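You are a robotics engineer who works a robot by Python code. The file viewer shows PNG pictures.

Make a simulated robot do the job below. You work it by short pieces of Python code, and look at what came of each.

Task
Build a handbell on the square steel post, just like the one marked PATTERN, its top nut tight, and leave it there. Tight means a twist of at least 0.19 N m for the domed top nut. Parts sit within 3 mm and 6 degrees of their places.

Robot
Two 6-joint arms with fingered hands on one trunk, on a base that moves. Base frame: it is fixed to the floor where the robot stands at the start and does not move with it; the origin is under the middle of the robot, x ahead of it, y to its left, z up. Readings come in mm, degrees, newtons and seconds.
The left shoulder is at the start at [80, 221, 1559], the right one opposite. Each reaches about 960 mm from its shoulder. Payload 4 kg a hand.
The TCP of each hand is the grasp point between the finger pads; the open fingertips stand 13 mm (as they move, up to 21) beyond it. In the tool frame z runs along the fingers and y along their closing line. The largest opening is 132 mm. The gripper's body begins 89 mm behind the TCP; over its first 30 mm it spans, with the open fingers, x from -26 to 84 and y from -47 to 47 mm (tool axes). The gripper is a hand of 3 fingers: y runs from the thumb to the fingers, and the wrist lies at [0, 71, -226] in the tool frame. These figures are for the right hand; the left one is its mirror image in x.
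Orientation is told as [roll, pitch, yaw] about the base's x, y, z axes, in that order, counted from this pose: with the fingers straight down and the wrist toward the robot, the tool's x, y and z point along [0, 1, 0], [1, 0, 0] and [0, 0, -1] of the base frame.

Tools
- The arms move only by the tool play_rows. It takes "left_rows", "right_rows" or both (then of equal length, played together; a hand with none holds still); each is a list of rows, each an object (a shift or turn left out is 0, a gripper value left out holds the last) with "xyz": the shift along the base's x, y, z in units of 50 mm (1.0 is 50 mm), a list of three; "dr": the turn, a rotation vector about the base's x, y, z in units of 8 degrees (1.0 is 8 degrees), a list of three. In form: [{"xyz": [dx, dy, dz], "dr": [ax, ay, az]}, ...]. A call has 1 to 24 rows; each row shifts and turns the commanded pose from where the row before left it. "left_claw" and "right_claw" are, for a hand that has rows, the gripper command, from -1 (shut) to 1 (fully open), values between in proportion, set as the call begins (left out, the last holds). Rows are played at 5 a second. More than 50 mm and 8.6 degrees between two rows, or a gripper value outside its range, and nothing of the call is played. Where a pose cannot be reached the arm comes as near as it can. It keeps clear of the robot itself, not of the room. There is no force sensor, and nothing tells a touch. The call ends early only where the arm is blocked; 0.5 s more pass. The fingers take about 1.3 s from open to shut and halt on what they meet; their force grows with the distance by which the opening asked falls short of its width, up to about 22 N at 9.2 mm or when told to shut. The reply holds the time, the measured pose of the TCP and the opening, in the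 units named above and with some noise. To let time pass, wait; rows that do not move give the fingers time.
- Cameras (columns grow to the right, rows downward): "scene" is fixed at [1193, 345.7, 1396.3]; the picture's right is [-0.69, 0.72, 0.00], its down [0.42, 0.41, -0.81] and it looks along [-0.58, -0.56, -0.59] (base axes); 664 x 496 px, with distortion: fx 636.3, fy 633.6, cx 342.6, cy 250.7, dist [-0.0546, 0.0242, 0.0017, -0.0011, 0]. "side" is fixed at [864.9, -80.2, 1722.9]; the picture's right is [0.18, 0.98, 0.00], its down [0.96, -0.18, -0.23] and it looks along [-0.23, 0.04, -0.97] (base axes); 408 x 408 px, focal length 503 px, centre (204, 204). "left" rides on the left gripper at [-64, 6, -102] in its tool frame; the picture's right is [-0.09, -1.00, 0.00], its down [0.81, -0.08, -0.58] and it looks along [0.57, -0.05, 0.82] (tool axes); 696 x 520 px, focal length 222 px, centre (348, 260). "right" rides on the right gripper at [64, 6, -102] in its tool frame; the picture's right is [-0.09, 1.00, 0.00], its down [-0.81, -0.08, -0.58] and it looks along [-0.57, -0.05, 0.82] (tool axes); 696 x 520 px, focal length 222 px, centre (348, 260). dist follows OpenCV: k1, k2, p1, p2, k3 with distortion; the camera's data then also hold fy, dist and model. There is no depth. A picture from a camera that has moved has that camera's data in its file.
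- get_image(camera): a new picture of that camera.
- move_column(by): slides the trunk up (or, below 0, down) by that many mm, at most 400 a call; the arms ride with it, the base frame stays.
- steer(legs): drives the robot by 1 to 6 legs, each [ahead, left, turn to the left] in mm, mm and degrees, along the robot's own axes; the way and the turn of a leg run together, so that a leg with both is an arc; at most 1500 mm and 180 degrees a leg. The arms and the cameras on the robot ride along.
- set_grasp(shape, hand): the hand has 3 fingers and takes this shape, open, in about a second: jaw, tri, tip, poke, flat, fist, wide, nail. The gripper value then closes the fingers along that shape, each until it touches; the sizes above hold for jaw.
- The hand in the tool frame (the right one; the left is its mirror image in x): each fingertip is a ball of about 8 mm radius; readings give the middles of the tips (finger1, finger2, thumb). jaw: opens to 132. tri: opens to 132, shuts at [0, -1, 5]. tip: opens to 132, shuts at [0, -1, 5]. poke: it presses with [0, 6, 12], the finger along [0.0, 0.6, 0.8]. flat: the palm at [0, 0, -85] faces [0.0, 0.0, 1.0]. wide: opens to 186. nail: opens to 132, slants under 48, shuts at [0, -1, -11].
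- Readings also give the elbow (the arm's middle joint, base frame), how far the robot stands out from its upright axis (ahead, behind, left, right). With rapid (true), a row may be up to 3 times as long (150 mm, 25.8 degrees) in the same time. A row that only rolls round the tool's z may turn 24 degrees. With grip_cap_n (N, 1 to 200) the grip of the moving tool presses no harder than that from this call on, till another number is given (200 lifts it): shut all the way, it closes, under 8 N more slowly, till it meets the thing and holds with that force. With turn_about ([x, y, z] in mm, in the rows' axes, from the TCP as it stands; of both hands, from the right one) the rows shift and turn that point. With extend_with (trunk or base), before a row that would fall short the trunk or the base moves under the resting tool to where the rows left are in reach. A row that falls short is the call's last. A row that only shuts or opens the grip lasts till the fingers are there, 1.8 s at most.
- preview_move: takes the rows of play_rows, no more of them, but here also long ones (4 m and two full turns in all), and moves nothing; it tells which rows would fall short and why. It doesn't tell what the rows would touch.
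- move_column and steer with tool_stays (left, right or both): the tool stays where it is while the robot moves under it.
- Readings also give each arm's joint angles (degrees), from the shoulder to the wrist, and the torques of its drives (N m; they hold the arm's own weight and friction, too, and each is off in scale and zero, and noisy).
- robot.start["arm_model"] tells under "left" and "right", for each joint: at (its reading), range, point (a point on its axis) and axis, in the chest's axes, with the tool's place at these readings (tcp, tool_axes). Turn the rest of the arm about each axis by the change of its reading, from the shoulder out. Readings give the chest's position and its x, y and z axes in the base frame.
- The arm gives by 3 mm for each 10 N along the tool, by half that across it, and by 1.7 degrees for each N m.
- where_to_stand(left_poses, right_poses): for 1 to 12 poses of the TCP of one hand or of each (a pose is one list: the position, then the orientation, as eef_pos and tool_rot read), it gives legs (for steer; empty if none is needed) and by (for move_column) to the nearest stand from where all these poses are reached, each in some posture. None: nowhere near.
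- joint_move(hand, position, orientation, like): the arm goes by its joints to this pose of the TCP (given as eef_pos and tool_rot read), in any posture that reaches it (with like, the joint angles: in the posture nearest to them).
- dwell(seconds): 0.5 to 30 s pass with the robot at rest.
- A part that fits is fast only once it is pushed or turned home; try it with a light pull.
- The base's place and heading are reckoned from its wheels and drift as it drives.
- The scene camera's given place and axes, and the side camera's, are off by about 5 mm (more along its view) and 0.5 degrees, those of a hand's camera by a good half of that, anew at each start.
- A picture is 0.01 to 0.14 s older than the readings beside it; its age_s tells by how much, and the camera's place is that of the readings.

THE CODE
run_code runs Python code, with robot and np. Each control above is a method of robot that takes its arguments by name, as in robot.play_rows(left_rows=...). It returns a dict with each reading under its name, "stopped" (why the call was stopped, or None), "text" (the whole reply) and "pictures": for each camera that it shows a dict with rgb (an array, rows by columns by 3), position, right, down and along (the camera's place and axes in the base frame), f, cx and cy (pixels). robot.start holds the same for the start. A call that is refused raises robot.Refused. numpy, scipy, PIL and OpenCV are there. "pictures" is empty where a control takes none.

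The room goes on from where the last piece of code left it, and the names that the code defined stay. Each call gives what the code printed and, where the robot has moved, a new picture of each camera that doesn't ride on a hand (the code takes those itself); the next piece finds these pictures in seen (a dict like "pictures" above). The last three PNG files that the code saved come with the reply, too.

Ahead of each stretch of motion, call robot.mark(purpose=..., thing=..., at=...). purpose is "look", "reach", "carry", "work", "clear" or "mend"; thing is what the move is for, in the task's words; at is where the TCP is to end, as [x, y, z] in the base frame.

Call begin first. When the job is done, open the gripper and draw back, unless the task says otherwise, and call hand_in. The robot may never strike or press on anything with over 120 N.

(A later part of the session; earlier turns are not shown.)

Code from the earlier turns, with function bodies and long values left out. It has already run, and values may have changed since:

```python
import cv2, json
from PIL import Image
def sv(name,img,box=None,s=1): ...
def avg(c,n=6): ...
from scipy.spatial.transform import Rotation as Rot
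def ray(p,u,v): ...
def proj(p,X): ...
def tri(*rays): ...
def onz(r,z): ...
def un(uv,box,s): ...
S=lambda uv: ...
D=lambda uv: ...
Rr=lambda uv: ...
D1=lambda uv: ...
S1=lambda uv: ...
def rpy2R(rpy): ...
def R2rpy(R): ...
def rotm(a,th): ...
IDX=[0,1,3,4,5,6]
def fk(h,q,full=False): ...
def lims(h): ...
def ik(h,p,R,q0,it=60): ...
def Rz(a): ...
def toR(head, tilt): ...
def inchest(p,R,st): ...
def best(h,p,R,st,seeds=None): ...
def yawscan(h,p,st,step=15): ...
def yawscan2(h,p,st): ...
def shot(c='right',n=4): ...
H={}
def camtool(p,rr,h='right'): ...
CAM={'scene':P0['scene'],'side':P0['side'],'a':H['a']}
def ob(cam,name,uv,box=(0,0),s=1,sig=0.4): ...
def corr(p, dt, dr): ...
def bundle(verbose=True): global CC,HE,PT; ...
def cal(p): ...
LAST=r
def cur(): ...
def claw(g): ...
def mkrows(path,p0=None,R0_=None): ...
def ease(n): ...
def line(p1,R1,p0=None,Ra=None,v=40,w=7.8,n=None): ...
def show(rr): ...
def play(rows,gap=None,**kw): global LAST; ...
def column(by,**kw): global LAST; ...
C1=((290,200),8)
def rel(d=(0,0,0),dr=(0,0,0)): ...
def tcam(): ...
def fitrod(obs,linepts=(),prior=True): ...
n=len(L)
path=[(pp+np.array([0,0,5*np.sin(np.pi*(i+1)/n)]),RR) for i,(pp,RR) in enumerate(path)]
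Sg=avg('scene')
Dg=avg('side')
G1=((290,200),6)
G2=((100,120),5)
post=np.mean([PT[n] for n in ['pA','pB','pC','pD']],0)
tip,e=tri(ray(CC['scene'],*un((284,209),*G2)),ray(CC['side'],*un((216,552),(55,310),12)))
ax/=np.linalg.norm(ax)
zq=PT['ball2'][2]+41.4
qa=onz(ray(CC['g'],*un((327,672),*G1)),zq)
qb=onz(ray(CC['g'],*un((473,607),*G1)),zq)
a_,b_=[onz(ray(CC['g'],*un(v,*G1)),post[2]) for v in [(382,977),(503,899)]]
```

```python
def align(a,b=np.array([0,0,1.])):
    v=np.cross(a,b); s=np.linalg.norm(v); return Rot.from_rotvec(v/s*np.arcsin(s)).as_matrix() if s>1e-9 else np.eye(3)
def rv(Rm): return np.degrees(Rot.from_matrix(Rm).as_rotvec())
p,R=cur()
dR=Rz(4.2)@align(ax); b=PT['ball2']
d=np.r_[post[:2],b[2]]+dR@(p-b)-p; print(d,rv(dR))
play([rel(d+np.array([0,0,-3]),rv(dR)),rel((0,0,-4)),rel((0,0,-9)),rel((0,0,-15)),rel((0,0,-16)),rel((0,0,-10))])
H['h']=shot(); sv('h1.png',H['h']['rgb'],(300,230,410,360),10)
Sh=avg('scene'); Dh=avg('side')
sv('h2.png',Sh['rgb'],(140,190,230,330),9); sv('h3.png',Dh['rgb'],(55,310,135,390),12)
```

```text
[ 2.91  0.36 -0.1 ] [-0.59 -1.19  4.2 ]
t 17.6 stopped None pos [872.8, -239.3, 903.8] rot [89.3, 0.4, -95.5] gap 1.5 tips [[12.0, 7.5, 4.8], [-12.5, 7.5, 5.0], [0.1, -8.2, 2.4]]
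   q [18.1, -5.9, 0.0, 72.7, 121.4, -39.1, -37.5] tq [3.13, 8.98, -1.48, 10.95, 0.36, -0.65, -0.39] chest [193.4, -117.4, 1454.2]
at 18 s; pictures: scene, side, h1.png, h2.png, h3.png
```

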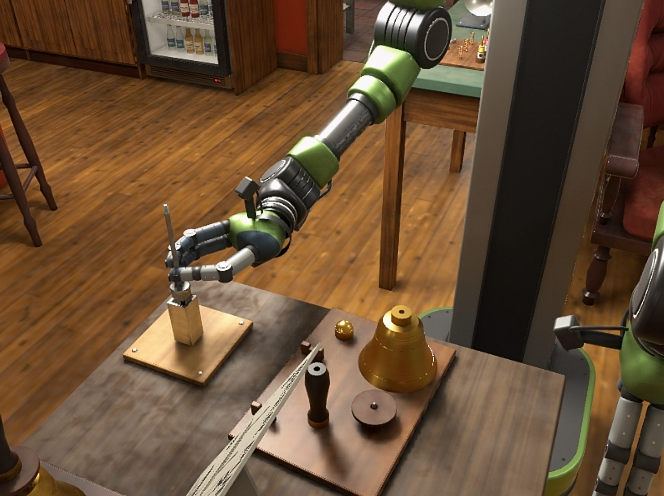

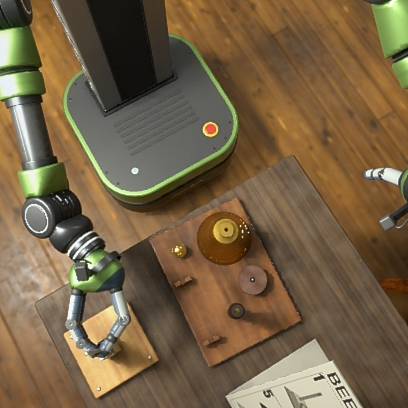

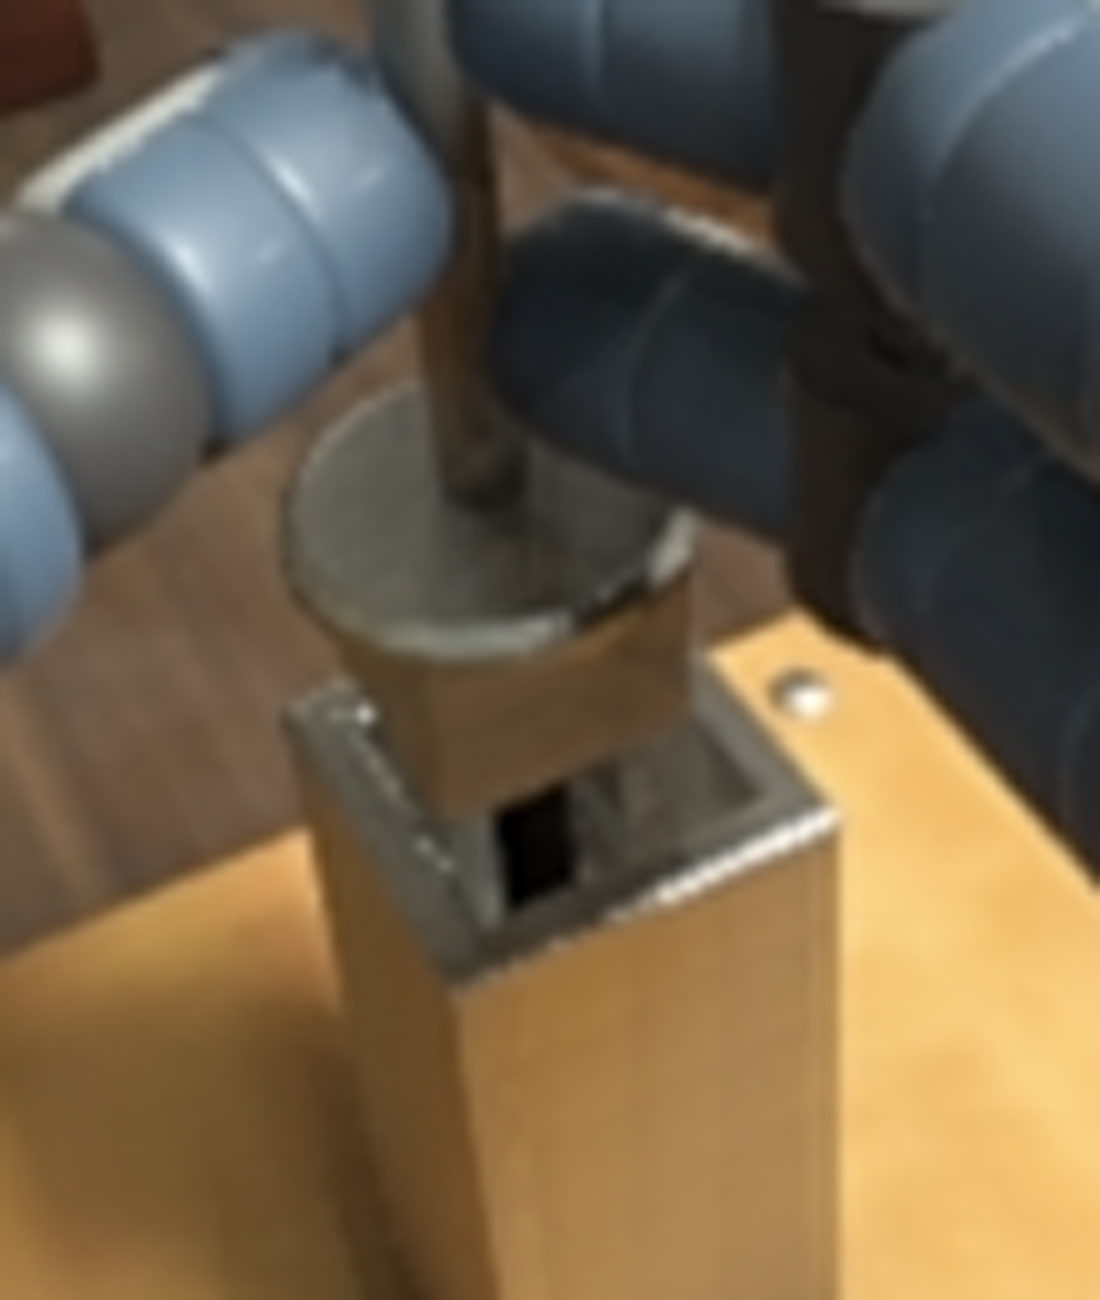

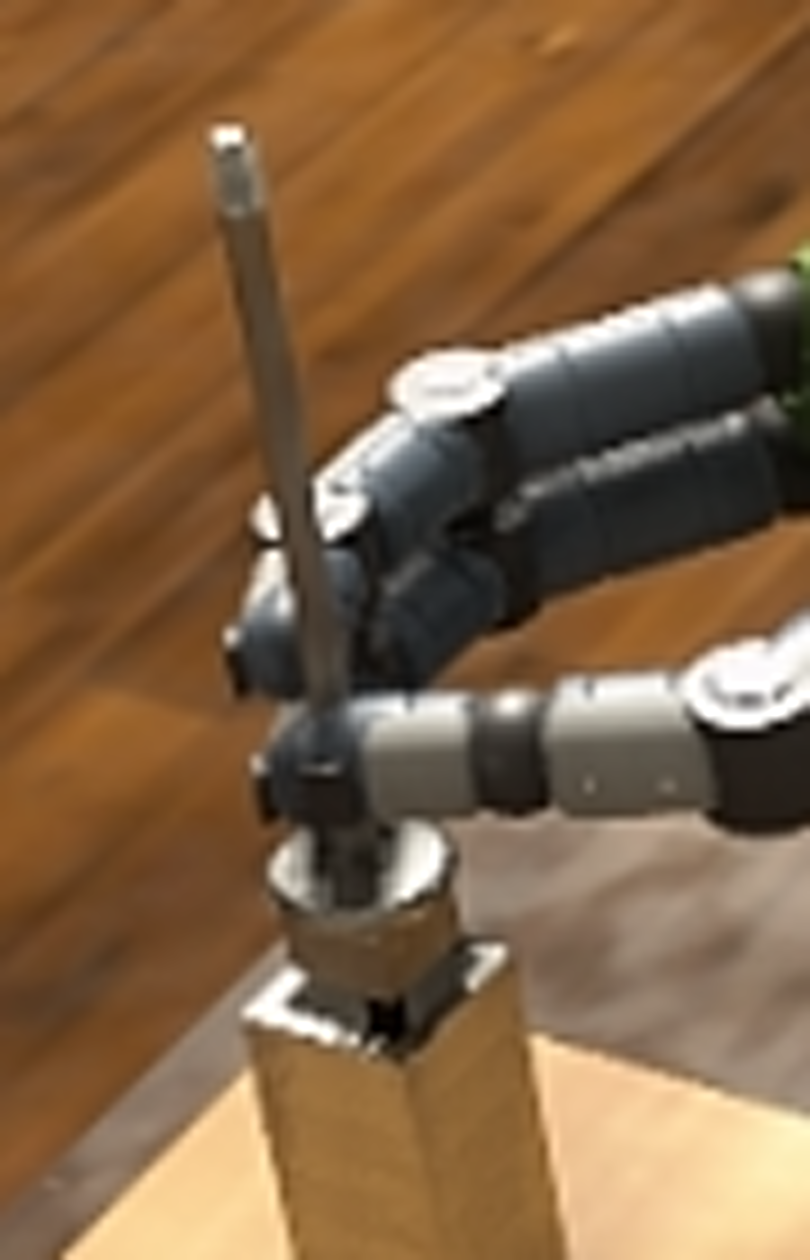

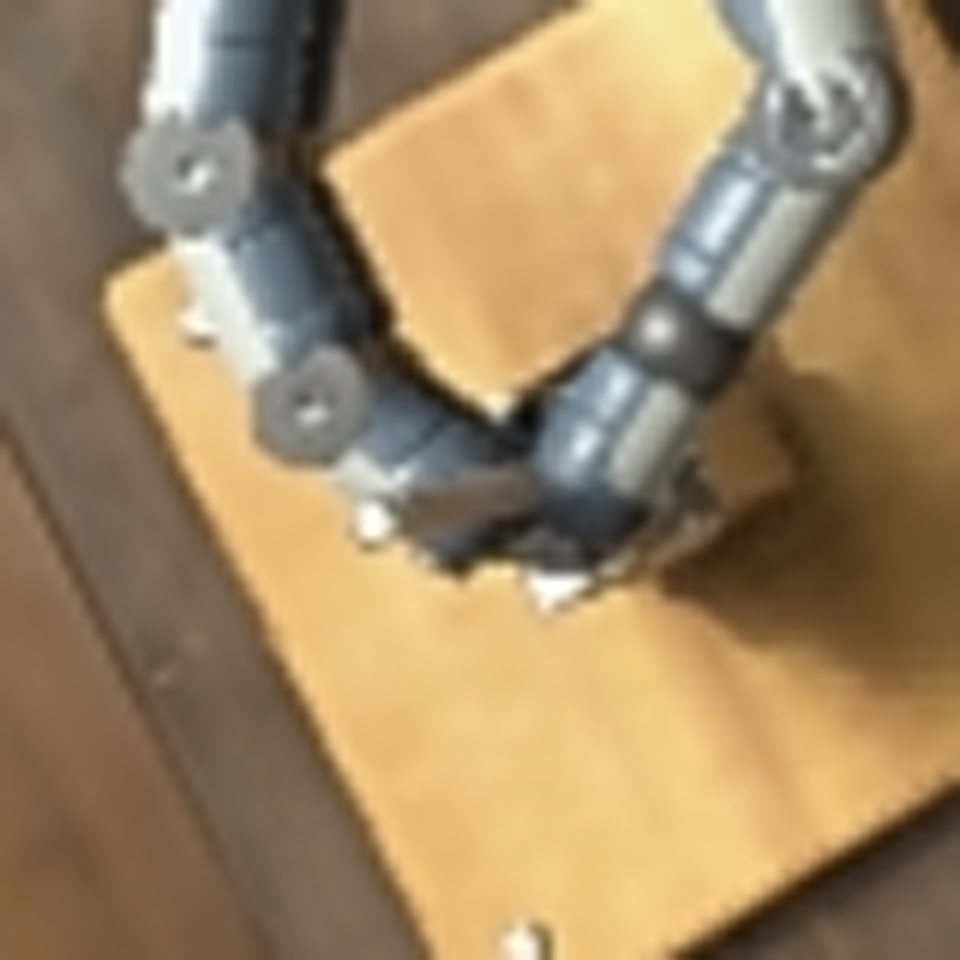

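```python
CAM['h']=H['h']; H1=((300,230),10); H2=((140,190),9)
ob('h','pB',(455,993),*H1,.4);ob('h','pA',(840,820),*H1,.4);ob('h','pC',(288,712),*H1,.5);ob('h','s3',(803,693),*H1,.5)
ob('h','flange3',(484,492),*H1,.8);ob('scene','flange3',(361,866),*H2,.4)
bundle(False); post=np.mean([PT[n] for n in ['pA','pB','pC','pD']],0); print(post,PT['flange3'],HE)
tip,e=tri(ray(CC['scene'],*un((229,140),*H2)),ray(CC['side'],*un((374,522),(55,310),12))); print('tip',tip,e)
for zq in [862,863.5,865]:
    qa=onz(ray(CC['h'],*un((442,822),*H1)),zq); qb=onz(ray(CC['h'],*un((697,712),*H1)),zq)
    a=np.degrees(np.arctan2(*(qb-qa)[[1,0]]))+90
    print(qa,qb,np.linalg.norm(qb-qa),a,'centre',(qa+qb)/2+Rz(a)@np.array([8.8,0,0]))
def overlay(p,curves,name,box,s):
    img=cv2.resize(np.ascontiguousarray(p['rgb'][box[1]:box[3],box[0]:box[2]]),None,fx=s,fy=s,interpolation=cv2.INTER_CUBIC)
    for X,col in curves:
        uv=(proj(p,X)-np.array(box[:2])+.5)*s-.5
        cv2.polylines(img,[np.round(uv*16).astype(np.int32)],False,col,1,cv2.LINE_AA,4)
    Image.fromarray(img).save(name)
def circ(c,r,R=np.eye(3)):
    t=np.linspace(0,2*np.pi,49); return np.array(c)+(R@np.stack([r*np.cos(t),r*np.sin(t),0*t])).T
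def sq(c,h,a=20.6): return np.array(c)+(Rz(a)@np.array([[h,h,0],[-h,h,0],[-h,-h,0],[h,-h,0],[h,h,0]]).T).T
def withimg(c,p): q=dict(CC[c]); q['rgb']=p['rgb']; return q
Z=np.array([0,0,1.])
cv=[(sq(post,14),(255,0,0)),(sq(post,10),(255,0,0)),(sq(post+Z*6,9),(0,255,0)),(circ(post+Z*22,13),(0,255,255)),(np.array([post,post+Z*143]),(255,255,0))]
overlay(CC['h'],cv,'h1.png',(300,230,410,360),10); overlay(withimg('scene',Sh),cv,'h2.png',(140,190,230,330),9)
```

```text
[ 876.64 -242.33  856.67] [ 877.62 -240.    880.13] [ 2.45 -0.48 -0.56  0.06  0.03 -0.43]
tip [ 876.78 -239.98 1001.99] [0.15, 0.15]
[ 867.82 -234.73  862.  ] [ 874.18 -252.1   862.  ] 18.49736464651606 20.110342630266118 centre [ 879.26 -240.39  862.  ]
[ 866.49 -234.79  863.5 ] [ 872.76 -251.92  863.5 ] 18.239842810037885 20.110342630266132 centre [ 877.89 -240.33  863.5 ]
[ 865.16 -234.85  865.  ] [ 871.35 -251.73  865.  ] 17.982320973559727 20.110342630266516 centre [ 876.52 -240.26  865.  ]
at 18 s; pictures: h1.png, h2.png
```

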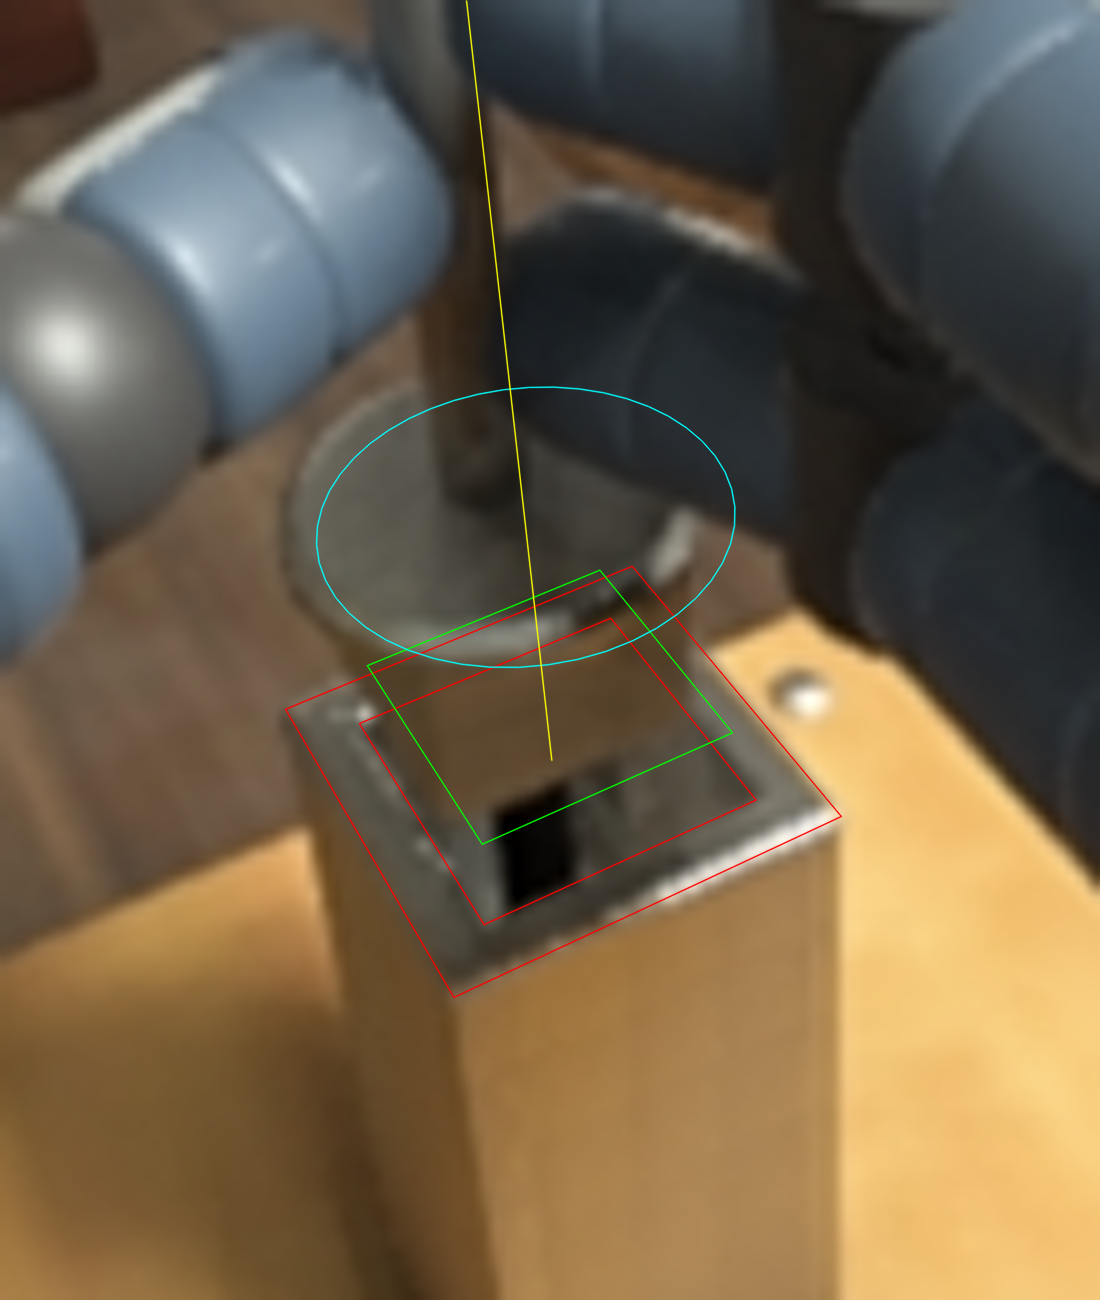

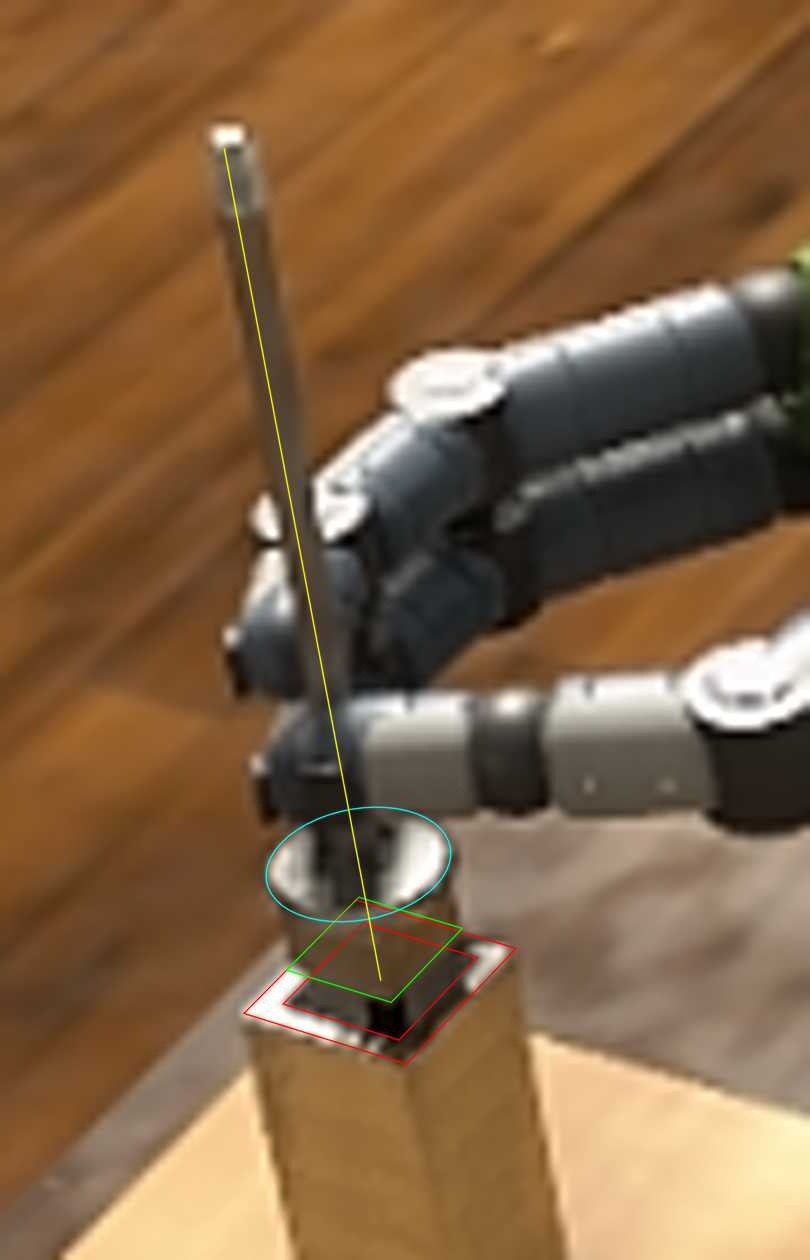

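```python
play([rel((-.8,-2.2,-2)),rel((0,0,-2)),rel((0,0,-4)),rel((0,0,-4))])
H['i']=shot(); sv('h1.png',H['i']['rgb'],(300,230,410,360),8)
Si=avg('scene'); overlay(withimg('scene',Si),[(circ(post+Z*11.4,13),(0,255,255)),(np.array([post,post+Z*133]),(255,255,0))],'h2.png',(140,190,230,330),8)
```

```text
t 18.7 stopped None pos [871.0, -243.0, 892.4] rot [89.3, 0.4, -95.5] gap 1.5 tips [[12.0, 7.5, 4.8], [-12.5, 7.5, 5.0], [0.1, -8.2, 2.4]]
   q [18.6, -5.0, 0.0, 69.5, 123.2, -40.7, -40.2] tq [3.48, 8.73, -0.43, 11.03, 0.53, -0.7, -0.39] chest [193.6, -117.4, 1454.2]
at 19 s; pictures: scene, side, h1.png, h2.png
```

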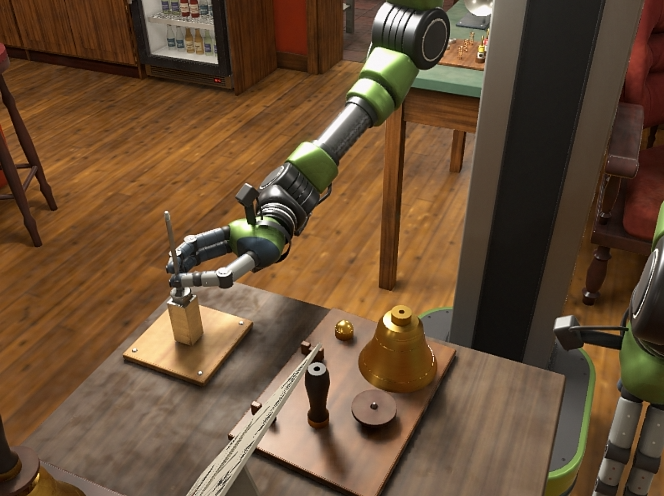

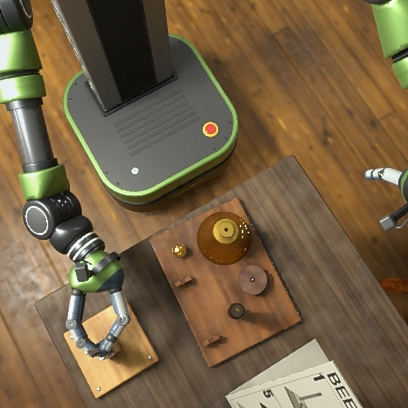

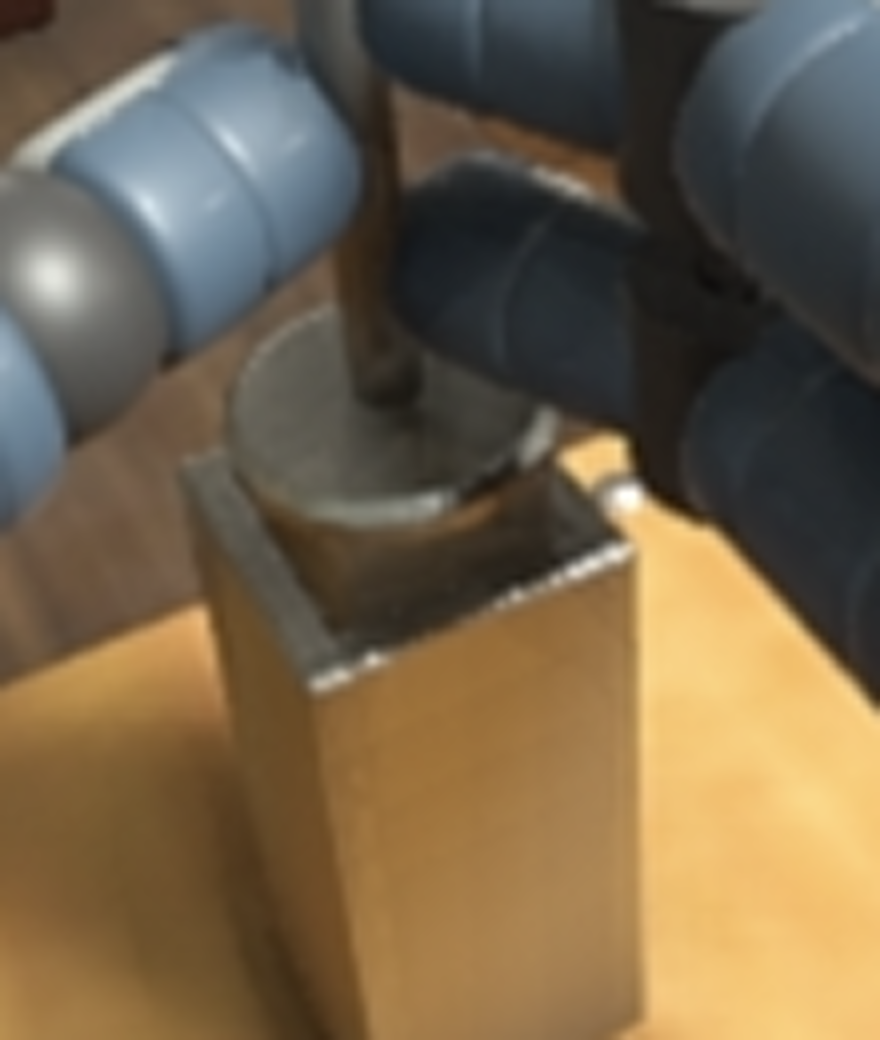

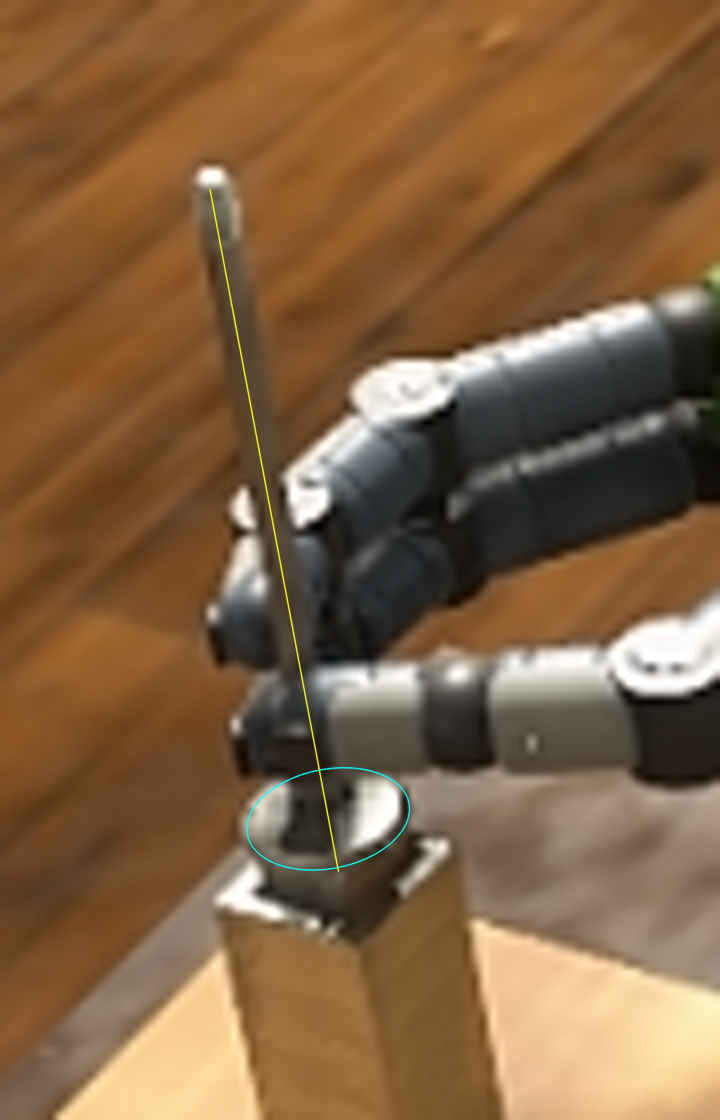

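```python
play([rel((0,0,-4)),rel((0,0,-4)),rel((0,0,-2.8))])
H['j']=shot(); sv('h1.png',H['j']['rgb'],(300,230,410,360),8)
Si=avg('scene'); overlay(withimg('scene',Si),[(circ(post+Z*3,13),(0,255,255)),(np.array([post,post+Z*125]),(255,255,0))],'h2.png',(140,190,230,330),8)
```

```text
t 19.7 stopped None pos [872.7, -242.4, 884.3] rot [89.4, 0.5, -95.5] gap 1.4 tips [[12.0, 7.5, 4.8], [-12.5, 7.5, 5.0], [-0.4, -7.4, 4.2]]
   q [18.7, -3.8, 0.0, 66.4, 125.1, -42.1, -42.7] tq [4.06, 7.39, -1.38, 7.5, 0.42, -0.32, 0.09] chest [192.7, -117.8, 1456.0]
at 20 s; pictures: scene, side, h1.png, h2.png
```

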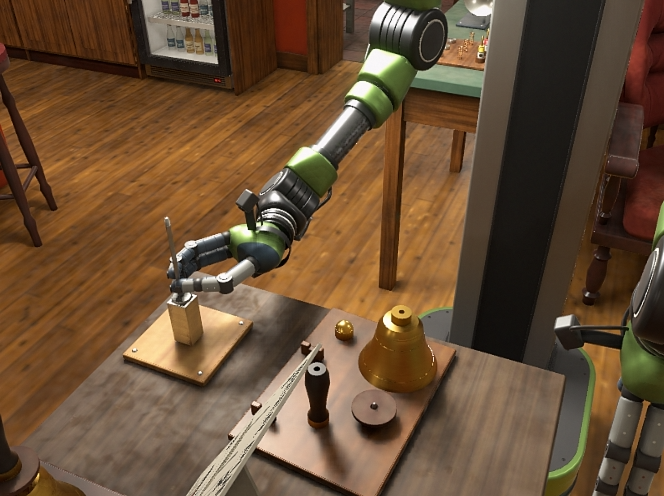

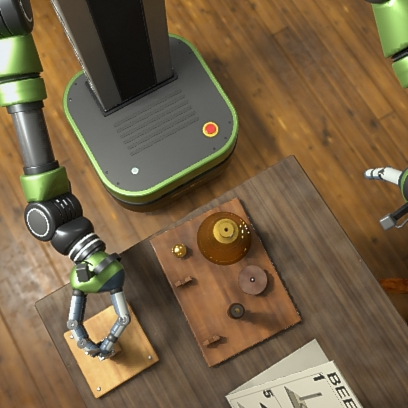

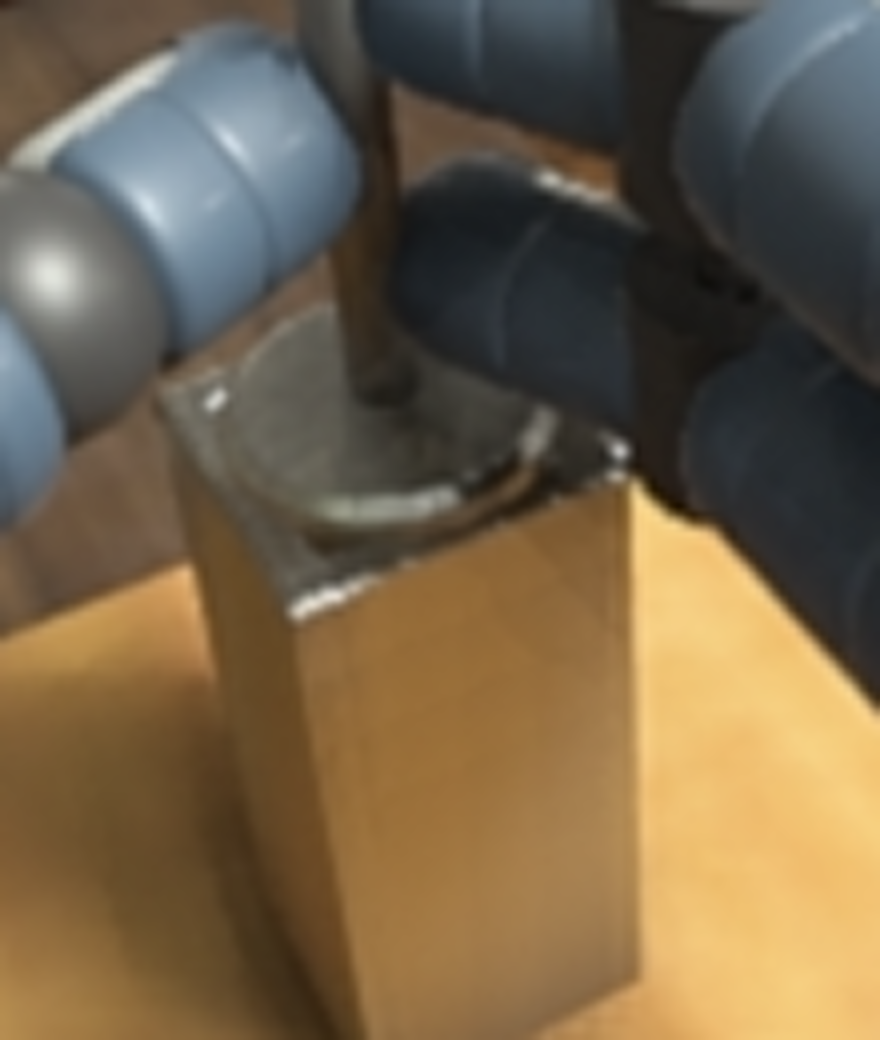

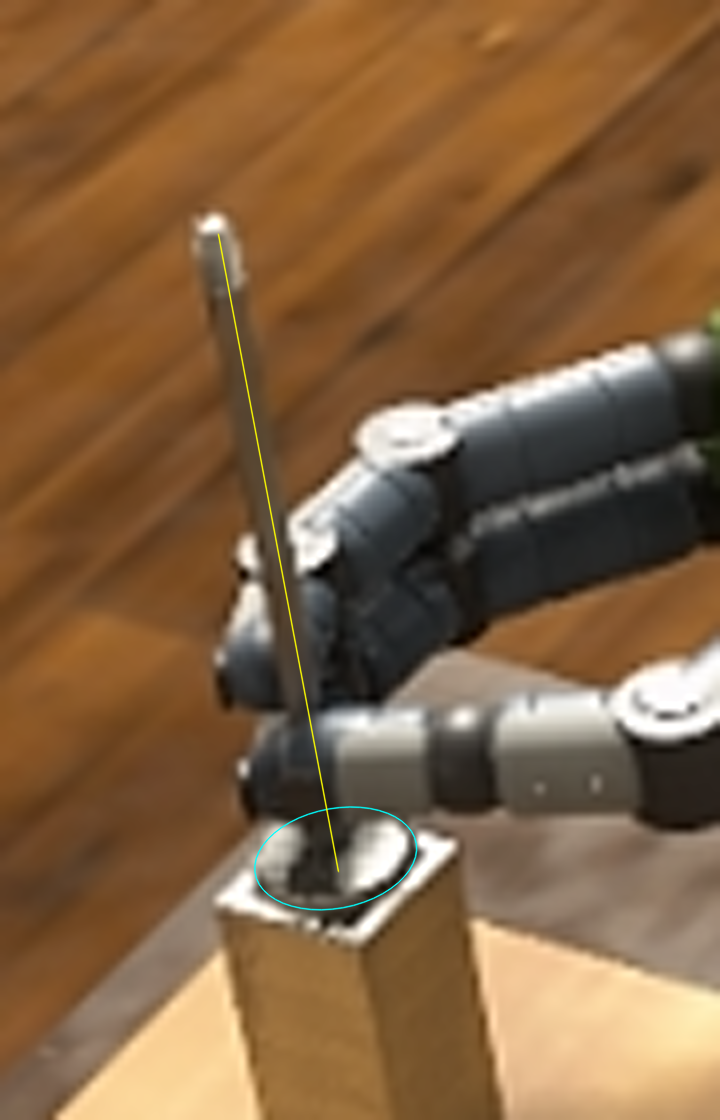

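```python
bc=PT['bellhole'].copy(); zt=np.mean([PT[n][2] for n in ['c1','c2','c3']]); print(bc,zt)
prof=[(0,51),(8,49),(18,42),(30,35.5),(42,31),(54,28.5),(66,27),(74,24.5),(78,21),(78,12.5),(90,12.5)]
def lathe(c,prof,R=np.eye(3),col=(0,255,255)): return [(circ(np.array(c)+R@(Z*h),r_,R),col) for h,r_ in prof]
overlay(CC['scene'],lathe([bc[0],bc[1],zt],prof),'p1.png',(350,295,450,400),11)
nc=tri(ray(CC['side'],*un((172,140),(160,235),9)),ray(CC['scene'],*un((890,230),(270,310),12)),ray(CC['c'],*un((365,1040),*C1)))
print(nc); nutc=nc[0]
nprof=[(0,13),(14,13),(20,11.5),(25,7),(27,0.5)]
overlay(CC['scene'],lathe([nutc[0],nutc[1],zt],nprof),'p2.png',(325,310,365,350),20)
overlay(CC['c'],lathe([nutc[0],nutc[1],zt],nprof),'p3.png',(310,300,360,350),16)
st=(189.9,-117.1,19.9,1455)
for hh in [0,10,20,35]:
    for tl in [90,80,70]:
        print(hh,tl,[np.round(q) for q in best('right',(716,-5,850),toR(hh,tl),st,seeds=[[0,0,70,110,-40,-30]])],[np.round(q) for q in best('right',(872,-242,850),toR(hh,tl),st,seeds=[[20,0,70,110,-40,-30]])],[np.round(q) for q in best('right',(872,-242,1060),toR(hh,tl),st,seeds=[[20,0,70,110,-40,-30]])])
```

```text
[717.64  -4.83 879.02] 788.0893857343348
(array([727.54, -91.73, 801.27]), [0.46, 1.04, 0.97])
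0 90 [] [array([ 23.,   3.,  51., 122., -54., -47.])] [array([ 23., -11., 104.,  87., -43.,   4.])]
0 80 [] [array([ 23.,  -2.,  65., 107., -45., -25.])] [array([ 23., -11., 110.,  70., -46.,  28.])]
0 70 [] [array([ 23.,  -4.,  74.,  89., -43.,   0.])] [array([ 23.,  -8., 114.,  57., -54.,  47.])]
10 90 [] [array([ 29.,   6.,  46., 110., -66., -41.])] [array([ 29.,  -8., 101.,  88., -59.,   4.])]
10 80 [] [array([ 29.,   1.,  61.,  98., -60., -21.])] [array([ 29.,  -8., 107.,  76., -62.,  22.])]
10 70 [array([-26., -13.,  83., 131.,  -8., -30.])] [array([ 28.,  -1.,  71.,  84., -57.,  -1.])] [array([ 28.,  -6., 112.,  65., -67.,  38.])]
20 90 [array([-18.,  -8.,  63., 145., -41., -62.])] [array([ 34.,  12.,  38., 100., -78., -41.])] [array([ 34.,  -4.,  97.,  89., -74.,   3.])]
20 80 [array([-18., -12.,  74., 129., -29., -39.])] [array([ 34.,   6.,  55.,  91., -73., -21.])] [array([ 34.,  -3., 103.,  79., -76.,  19.])]
20 70 [array([-17., -14.,  83.,  99., -24.,  -3.])] [array([ 33.,   4.,  66.,  80., -71.,  -4.])] [array([ 33.,  -1., 107.,  71., -80.,  33.])]
35 90 [array([ -4.,  -6.,  61., 115., -59., -42.])] [] [array([ 39.,   5.,  88.,  90., -94.,   2.])]
35 80 [array([ -5., -10.,  73., 102., -52., -22.])] [array([ 38.,  17.,  39.,  81., -89., -27.])] [array([ 38.,   5.,  94.,  83., -95.,  15.])]
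35 70 [array([ -5., -12.,  81.,  87., -49.,  -0.])] [array([ 37.,  13.,  53.,  74., -87., -11.])] [array([ 37.,   6.,  98.,  76., -98.,  26.])]
at 20 s; pictures: p1.png, p2.png, p3.png
```

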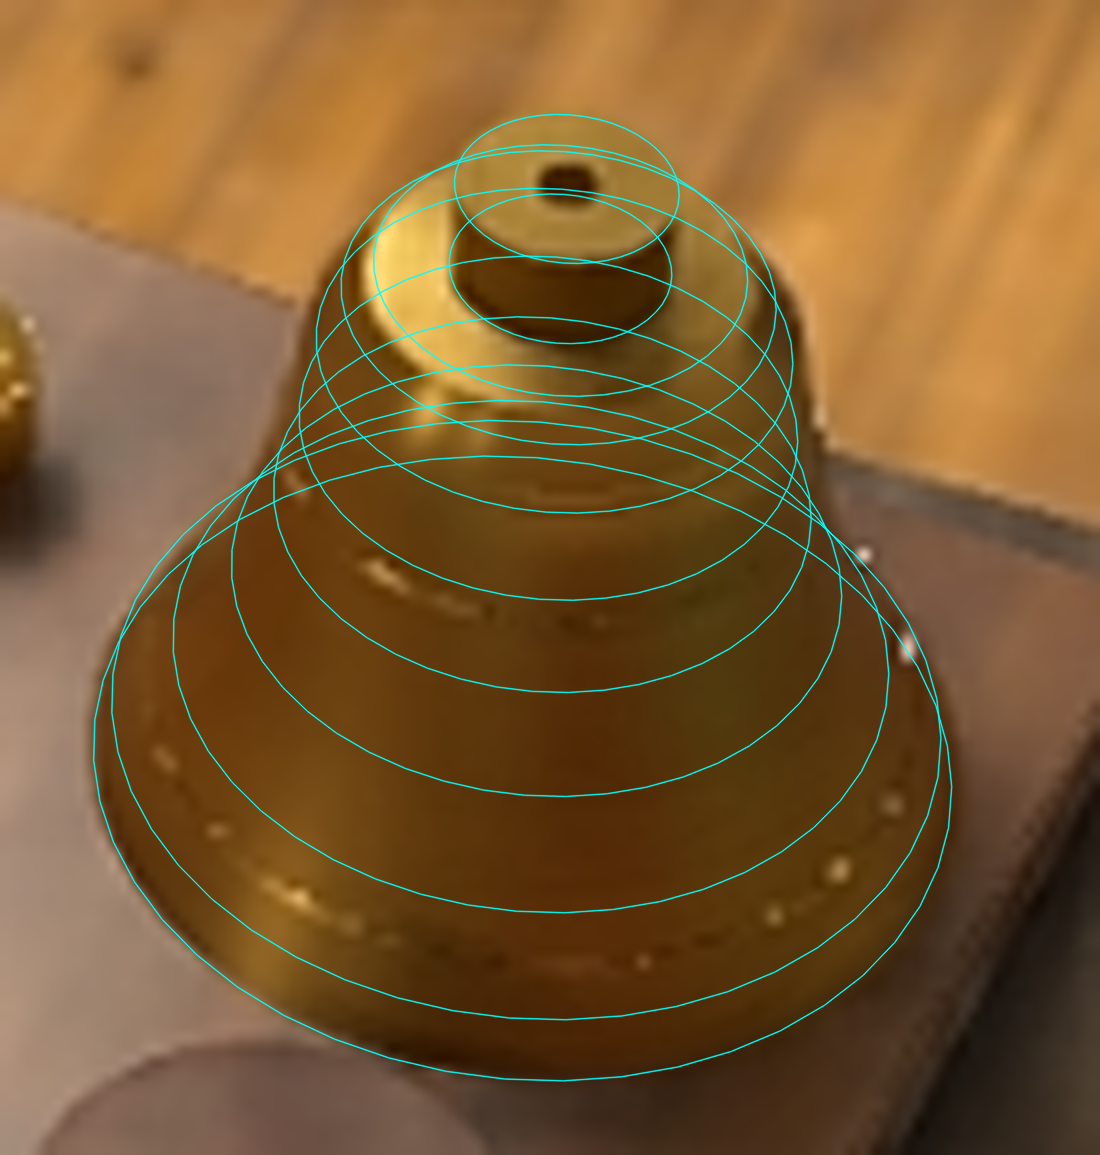

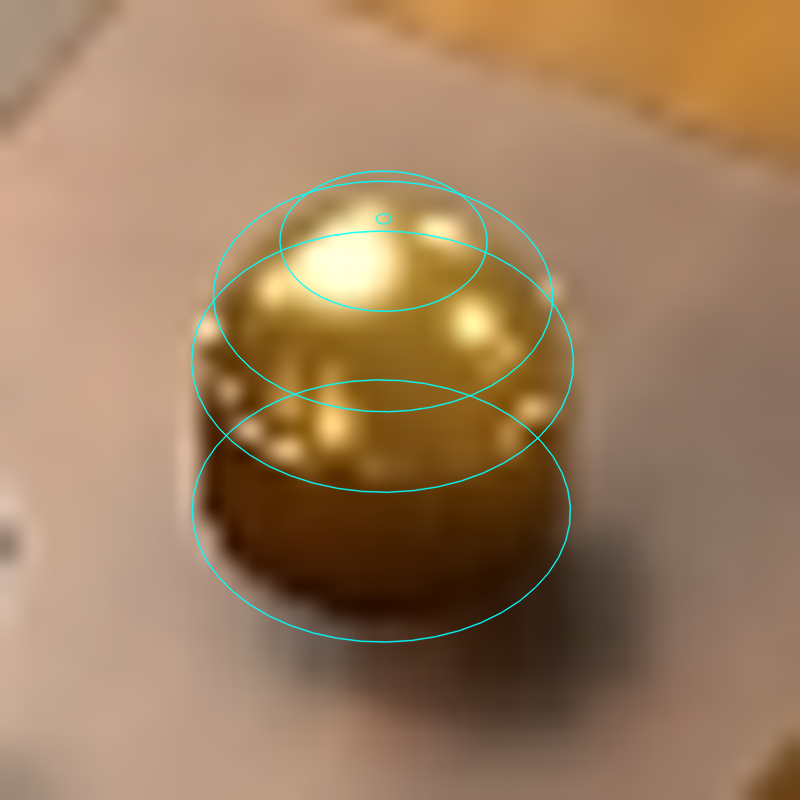

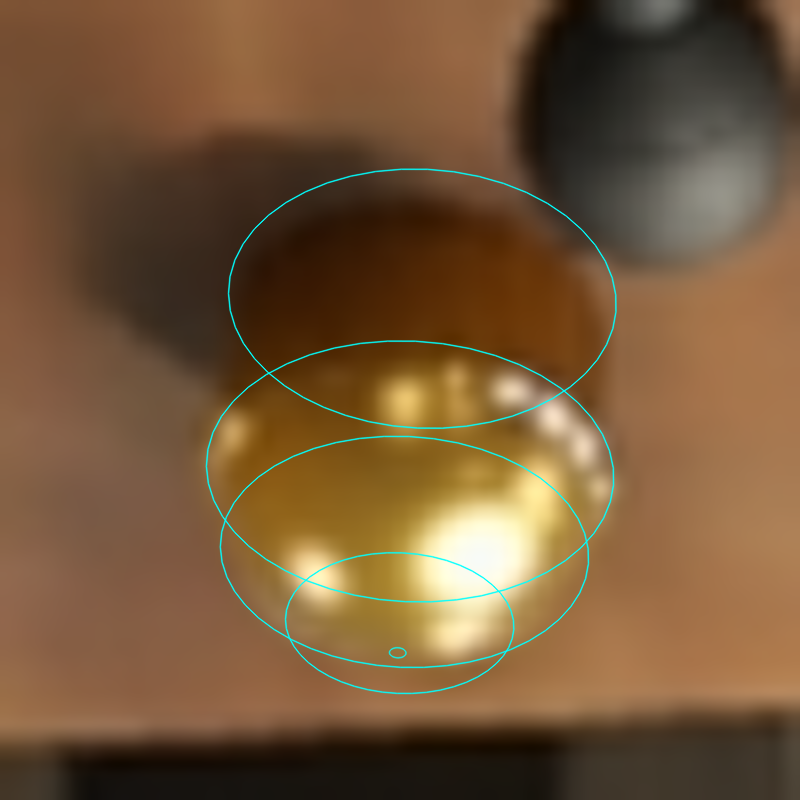

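```python
from scipy.interpolate import CubicSpline, PchipInterpolator
def handspheres(gap):
    S=[]
    yk=40+gap*0.19
    for x,sg,r1 in [(12,1,11),(-12,1,11),(0,-1,12)]:
        a=np.array([x,sg*30,-88.]);b=np.array([x,sg*yk,-42.]);c=np.array([x,sg*(gap/2+8),5.])
        for t in np.linspace(0,1,7): S.append((*(a+(b-a)*t),r1+1)); S.append((*(b+(c-b)*t),r1+1-(r1-7.5)*t))
    for y in (-20,0,20):
        for z in (-113,-135): S.append((0,y,z,28))
    S+= [(64,6,-110,20),(40,6,-120,14),(0,25,-165,38),(0,48,-195,40),(0,71,-226,70)]
    return np.array(S)
def profpts(c,prof):
    h=np.array([q[0] for q in prof],float);r_=np.array([q[1] for q in prof],float)
    t=np.linspace(0,len(prof)-1,len(prof)*5); return np.array(c,float),np.interp(t,range(len(prof)),h),np.interp(t,range(len(prof)),r_)
BELLP=[(0,51.5),(8,49.5),(18,43),(30,37.5),(42,33.5),(54,30.5),(66,28.5),(72,27),(78,22),(78.5,12.5),(90,12.5)]
HANDP=[(0,13),(10,13),(25,9.5),(60,14),(75,14),(89,11)]
OBJ={'bell':profpts([*bc[:2],zt+.5],BELLP),'nut':profpts([*nutc[:2],zt],[(0,13),(16,13),(22,9),(25,2)]),'handle':profpts([*PT['handlehole'][:2],zt],HANDP),
 'disc':profpts([*PT['peg'][:2],zt],[(0,12),(13,12),(13,27),(18,27),(18,3),(23,3)]),'post':profpts([*post[:2],zt],[(0,20),(69,20),(71,13),(71,2.5),(130,2.5),(193,2.5)]),
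 'rest1':profpts([783,-96,zt],[(0,16),(20,16)]),'rest2':profpts([902,-62,zt],[(0,16),(20,16)])}
def clear(path,gap,skip=()):
    S=handspheres(gap); out={}
    for i,(pp,RR) in enumerate(path):
        W=pp+S[:,:3]@RR.T
        for k,(c,h,r_) in OBJ.items():
            if k in skip: continue
            rr=np.linalg.norm(W[:,:2]-c[:2],axis=1)[:,None]; dz=W[:,2:3]-c[2]-h[None]
            d=(np.hypot(np.maximum(rr-r_[None],0),dz).min(1)-S[:,3]).min()
            if k not in out or d<out[k][0]: out[k]=(round(float(d),1),i)
        on=(W[:,:2]@np.array([.938,.347])+S[:,3]>592)
        if on.any():
            d=(W[on,2]-S[on,3]).min()-zt
            if 'table' not in out or d<out['table'][0]: out['table']=(round(float(d),1),i)
        # sheet's near edge
        E=np.array([994,-56,775.])+np.linspace(0,1,15)[:,None]*np.array([-54,141,271.])
        E=np.concatenate([E+k*np.array([28,10,0.]) for k in range(6)])
        d=(np.linalg.norm(W[:,None]-E[None],axis=2).min(1)-S[:,3]).min()
        if 'sheet' not in out or d<out['sheet'][0]: out['sheet']=(round(float(d),1),i)
    return out
def curve(way,v=38,w=7.5,p0=None,Ra=None):
    # smooth path through way points [(pos,R),...]
    if p0 is None: p0,Ra=cur()
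    Ps=np.array([p0]+[np.array(x[0],float) for x in way]); Vs=np.array([np.zeros(3)]+[Rot.from_matrix(x[1]@Ra.T).as_rotvec() for x in way])
    seg=np.maximum(np.linalg.norm(np.diff(Ps,axis=0),axis=1)/v,np.degrees(np.linalg.norm(np.diff(Vs,axis=0),axis=1))/w); s=np.r_[0,np.cumsum(seg)]
    f=PchipInterpolator(s,np.c_[Ps,Vs]); t=np.linspace(0,s[-1],400); Y=f(t)
    ds=np.maximum(np.linalg.norm(np.diff(Y[:,:3],axis=0),axis=1)/v,np.degrees(np.linalg.norm(np.diff(Y[:,3:],axis=0),axis=1))/w); S=np.r_[0,np.cumsum(ds)]
    n=int(np.ceil(S[-1]+.9)); Y=f(np.interp(ease(n)*S[-1],S,t))
    return [(y[:3],Rot.from_rotvec(y[3:]).as_matrix()@Ra) for y in Y]
def qtrace(path,st):
    q=np.array(LAST['right_joint angles'])[IDX]; out=[]
    for pp,RR in path:
        q,e=ik('right',*inchest(pp,RR,st),q); out.append(np.r_[np.round(q),round(e)])
    return np.array(out)
p,R=cur()
Rb=toR(26,90); zb=zt+58.5
gb=np.r_[bc[:2],zb]-Rb@np.array([0,-.5,4.5])
pre=gb-Rb[:,2]*45
way=[(p-R[:,2]*35+Z*2,R),(p-R[:,2]*75+np.array([0,18,4]),toR(0,90)),((690,-130,880),toR(16,90)),(gb-Rb[:,2]*72+Rb[:,1]*18+Z*8,Rb),(pre,Rb)]
path=curve(way); print(len(path),clear(path[1:],84)); print(qtrace(path,st)); print(clear(line(gb,Rb,pre,Rb,v=8),84))
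print(robot.preview_move(right_rows=mkrows(path))['text'])
```

```text
10 {'bell': (24.8, 8), 'nut': (27.7, 8), 'handle': (140.7, 1), 'disc': (112.8, 8), 'post': (44.3, 0), 'rest1': (67.5, 8), 'rest2': (140.4, 0), 'table': (34.5, 8), 'sheet': (219.1, 0)}
[[ 18.  -6.  69. 125. -42. -43.   0.]
 [ 18. -11.  74. 124. -43. -42.   0.]
 [ 17. -15.  77. 120. -47. -40.   0.]
 [ 15. -18.  79. 119. -49. -40.   0.]
 [ 13. -21.  80. 119. -51. -41.   0.]
 [  8. -23.  81. 120. -51. -43.   0.]
 [  3. -23.  79. 121. -52. -44.   0.]
 [ -3. -21.  75. 123. -52. -47.   0.]
 [-12. -17.  70. 131. -49. -53.   0.]
 [-14. -14.  67. 134. -48. -55.   0.]]
{'bell': (8.9, 6), 'nut': (20.1, 6), 'handle': (98.5, 6), 'disc': (72.7, 6), 'post': (207.1, 6), 'rest1': (45.3, 6), 'rest2': (140.1, 6), 'table': (34.5, 0), 'sheet': (230.5, 6)}
every row is in reach
right fingertips at the last pose, as now bent (base frame): [[681.0, -33.0, 856.0], [681.0, -33.0, 832.0], [673.0, -19.0, 844.0]]
at 20 s; pictures: scene, side
```

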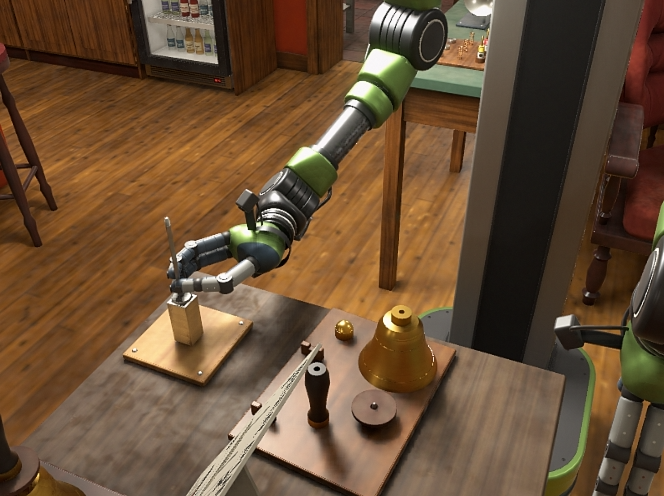

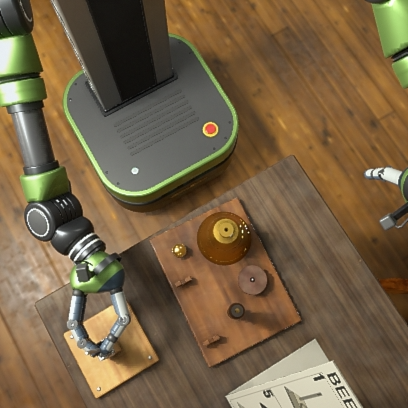

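```python
p,R=cur()
robot.mark(purpose='clear',thing='clapper rod',at=[float(v) for v in p-R[:,2]*35])
play([rel((0,0,1)),rel(),rel(-R[:,2]*12+Z),rel(-R[:,2]*23)],gap=84)
H['k']=shot(); Sk=avg('scene',10); Dk=avg('side',10)
robot.mark(purpose='reach',thing='bell',at=[float(v) for v in gb])
path=curve(way[1:]); print(clear(path,84))
play(mkrows(path))
H['l']=shot(); sv('k.png',H['k']['rgb'],None,2); sv('l.png',H['l']['rgb'],None,2)
```

```text
t 21.1 stopped None pos [837.5, -239.0, 884.9] rot [89.3, 0.5, -95.5] gap 82.2 tips [[11.5, 47.6, 5.3], [-12.0, 48.3, 4.4], [0.6, -50.3, 4.5]]
   q [17.8, -9.2, 0.0, 71.8, 125.7, -41.3, -43.0] tq [3.64, 7.22, -0.72, 9.39, 0.48, -0.77, -0.24] chest [194.3, -118.0, 1455.4]
{'bell': (24.8, 8), 'nut': (27.7, 8), 'handle': (140.9, 1), 'disc': (112.8, 8), 'post': (41.7, 0), 'rest1': (67.5, 8), 'rest2': (138.7, 0), 'table': (34.5, 8), 'sheet': (217.3, 0)}
t 24.0 stopped None pos [673.0, -28.5, 845.5] rot [90.0, -0.1, -64.0] gap 83.8 tips [[11.9, 49.8, 4.8], [-12.2, 49.0, 5.0], [-0.9, -51.1, 4.6]]
   q [-13.7, -14.5, 0.0, 67.4, 133.5, -47.7, -54.8] tq [4.0, 4.31, -1.37, 8.52, 0.13, -0.75, -0.23] chest [194.2, -117.8, 1455.4]
at 24 s; pictures: scene, side, k.png, l.png
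```

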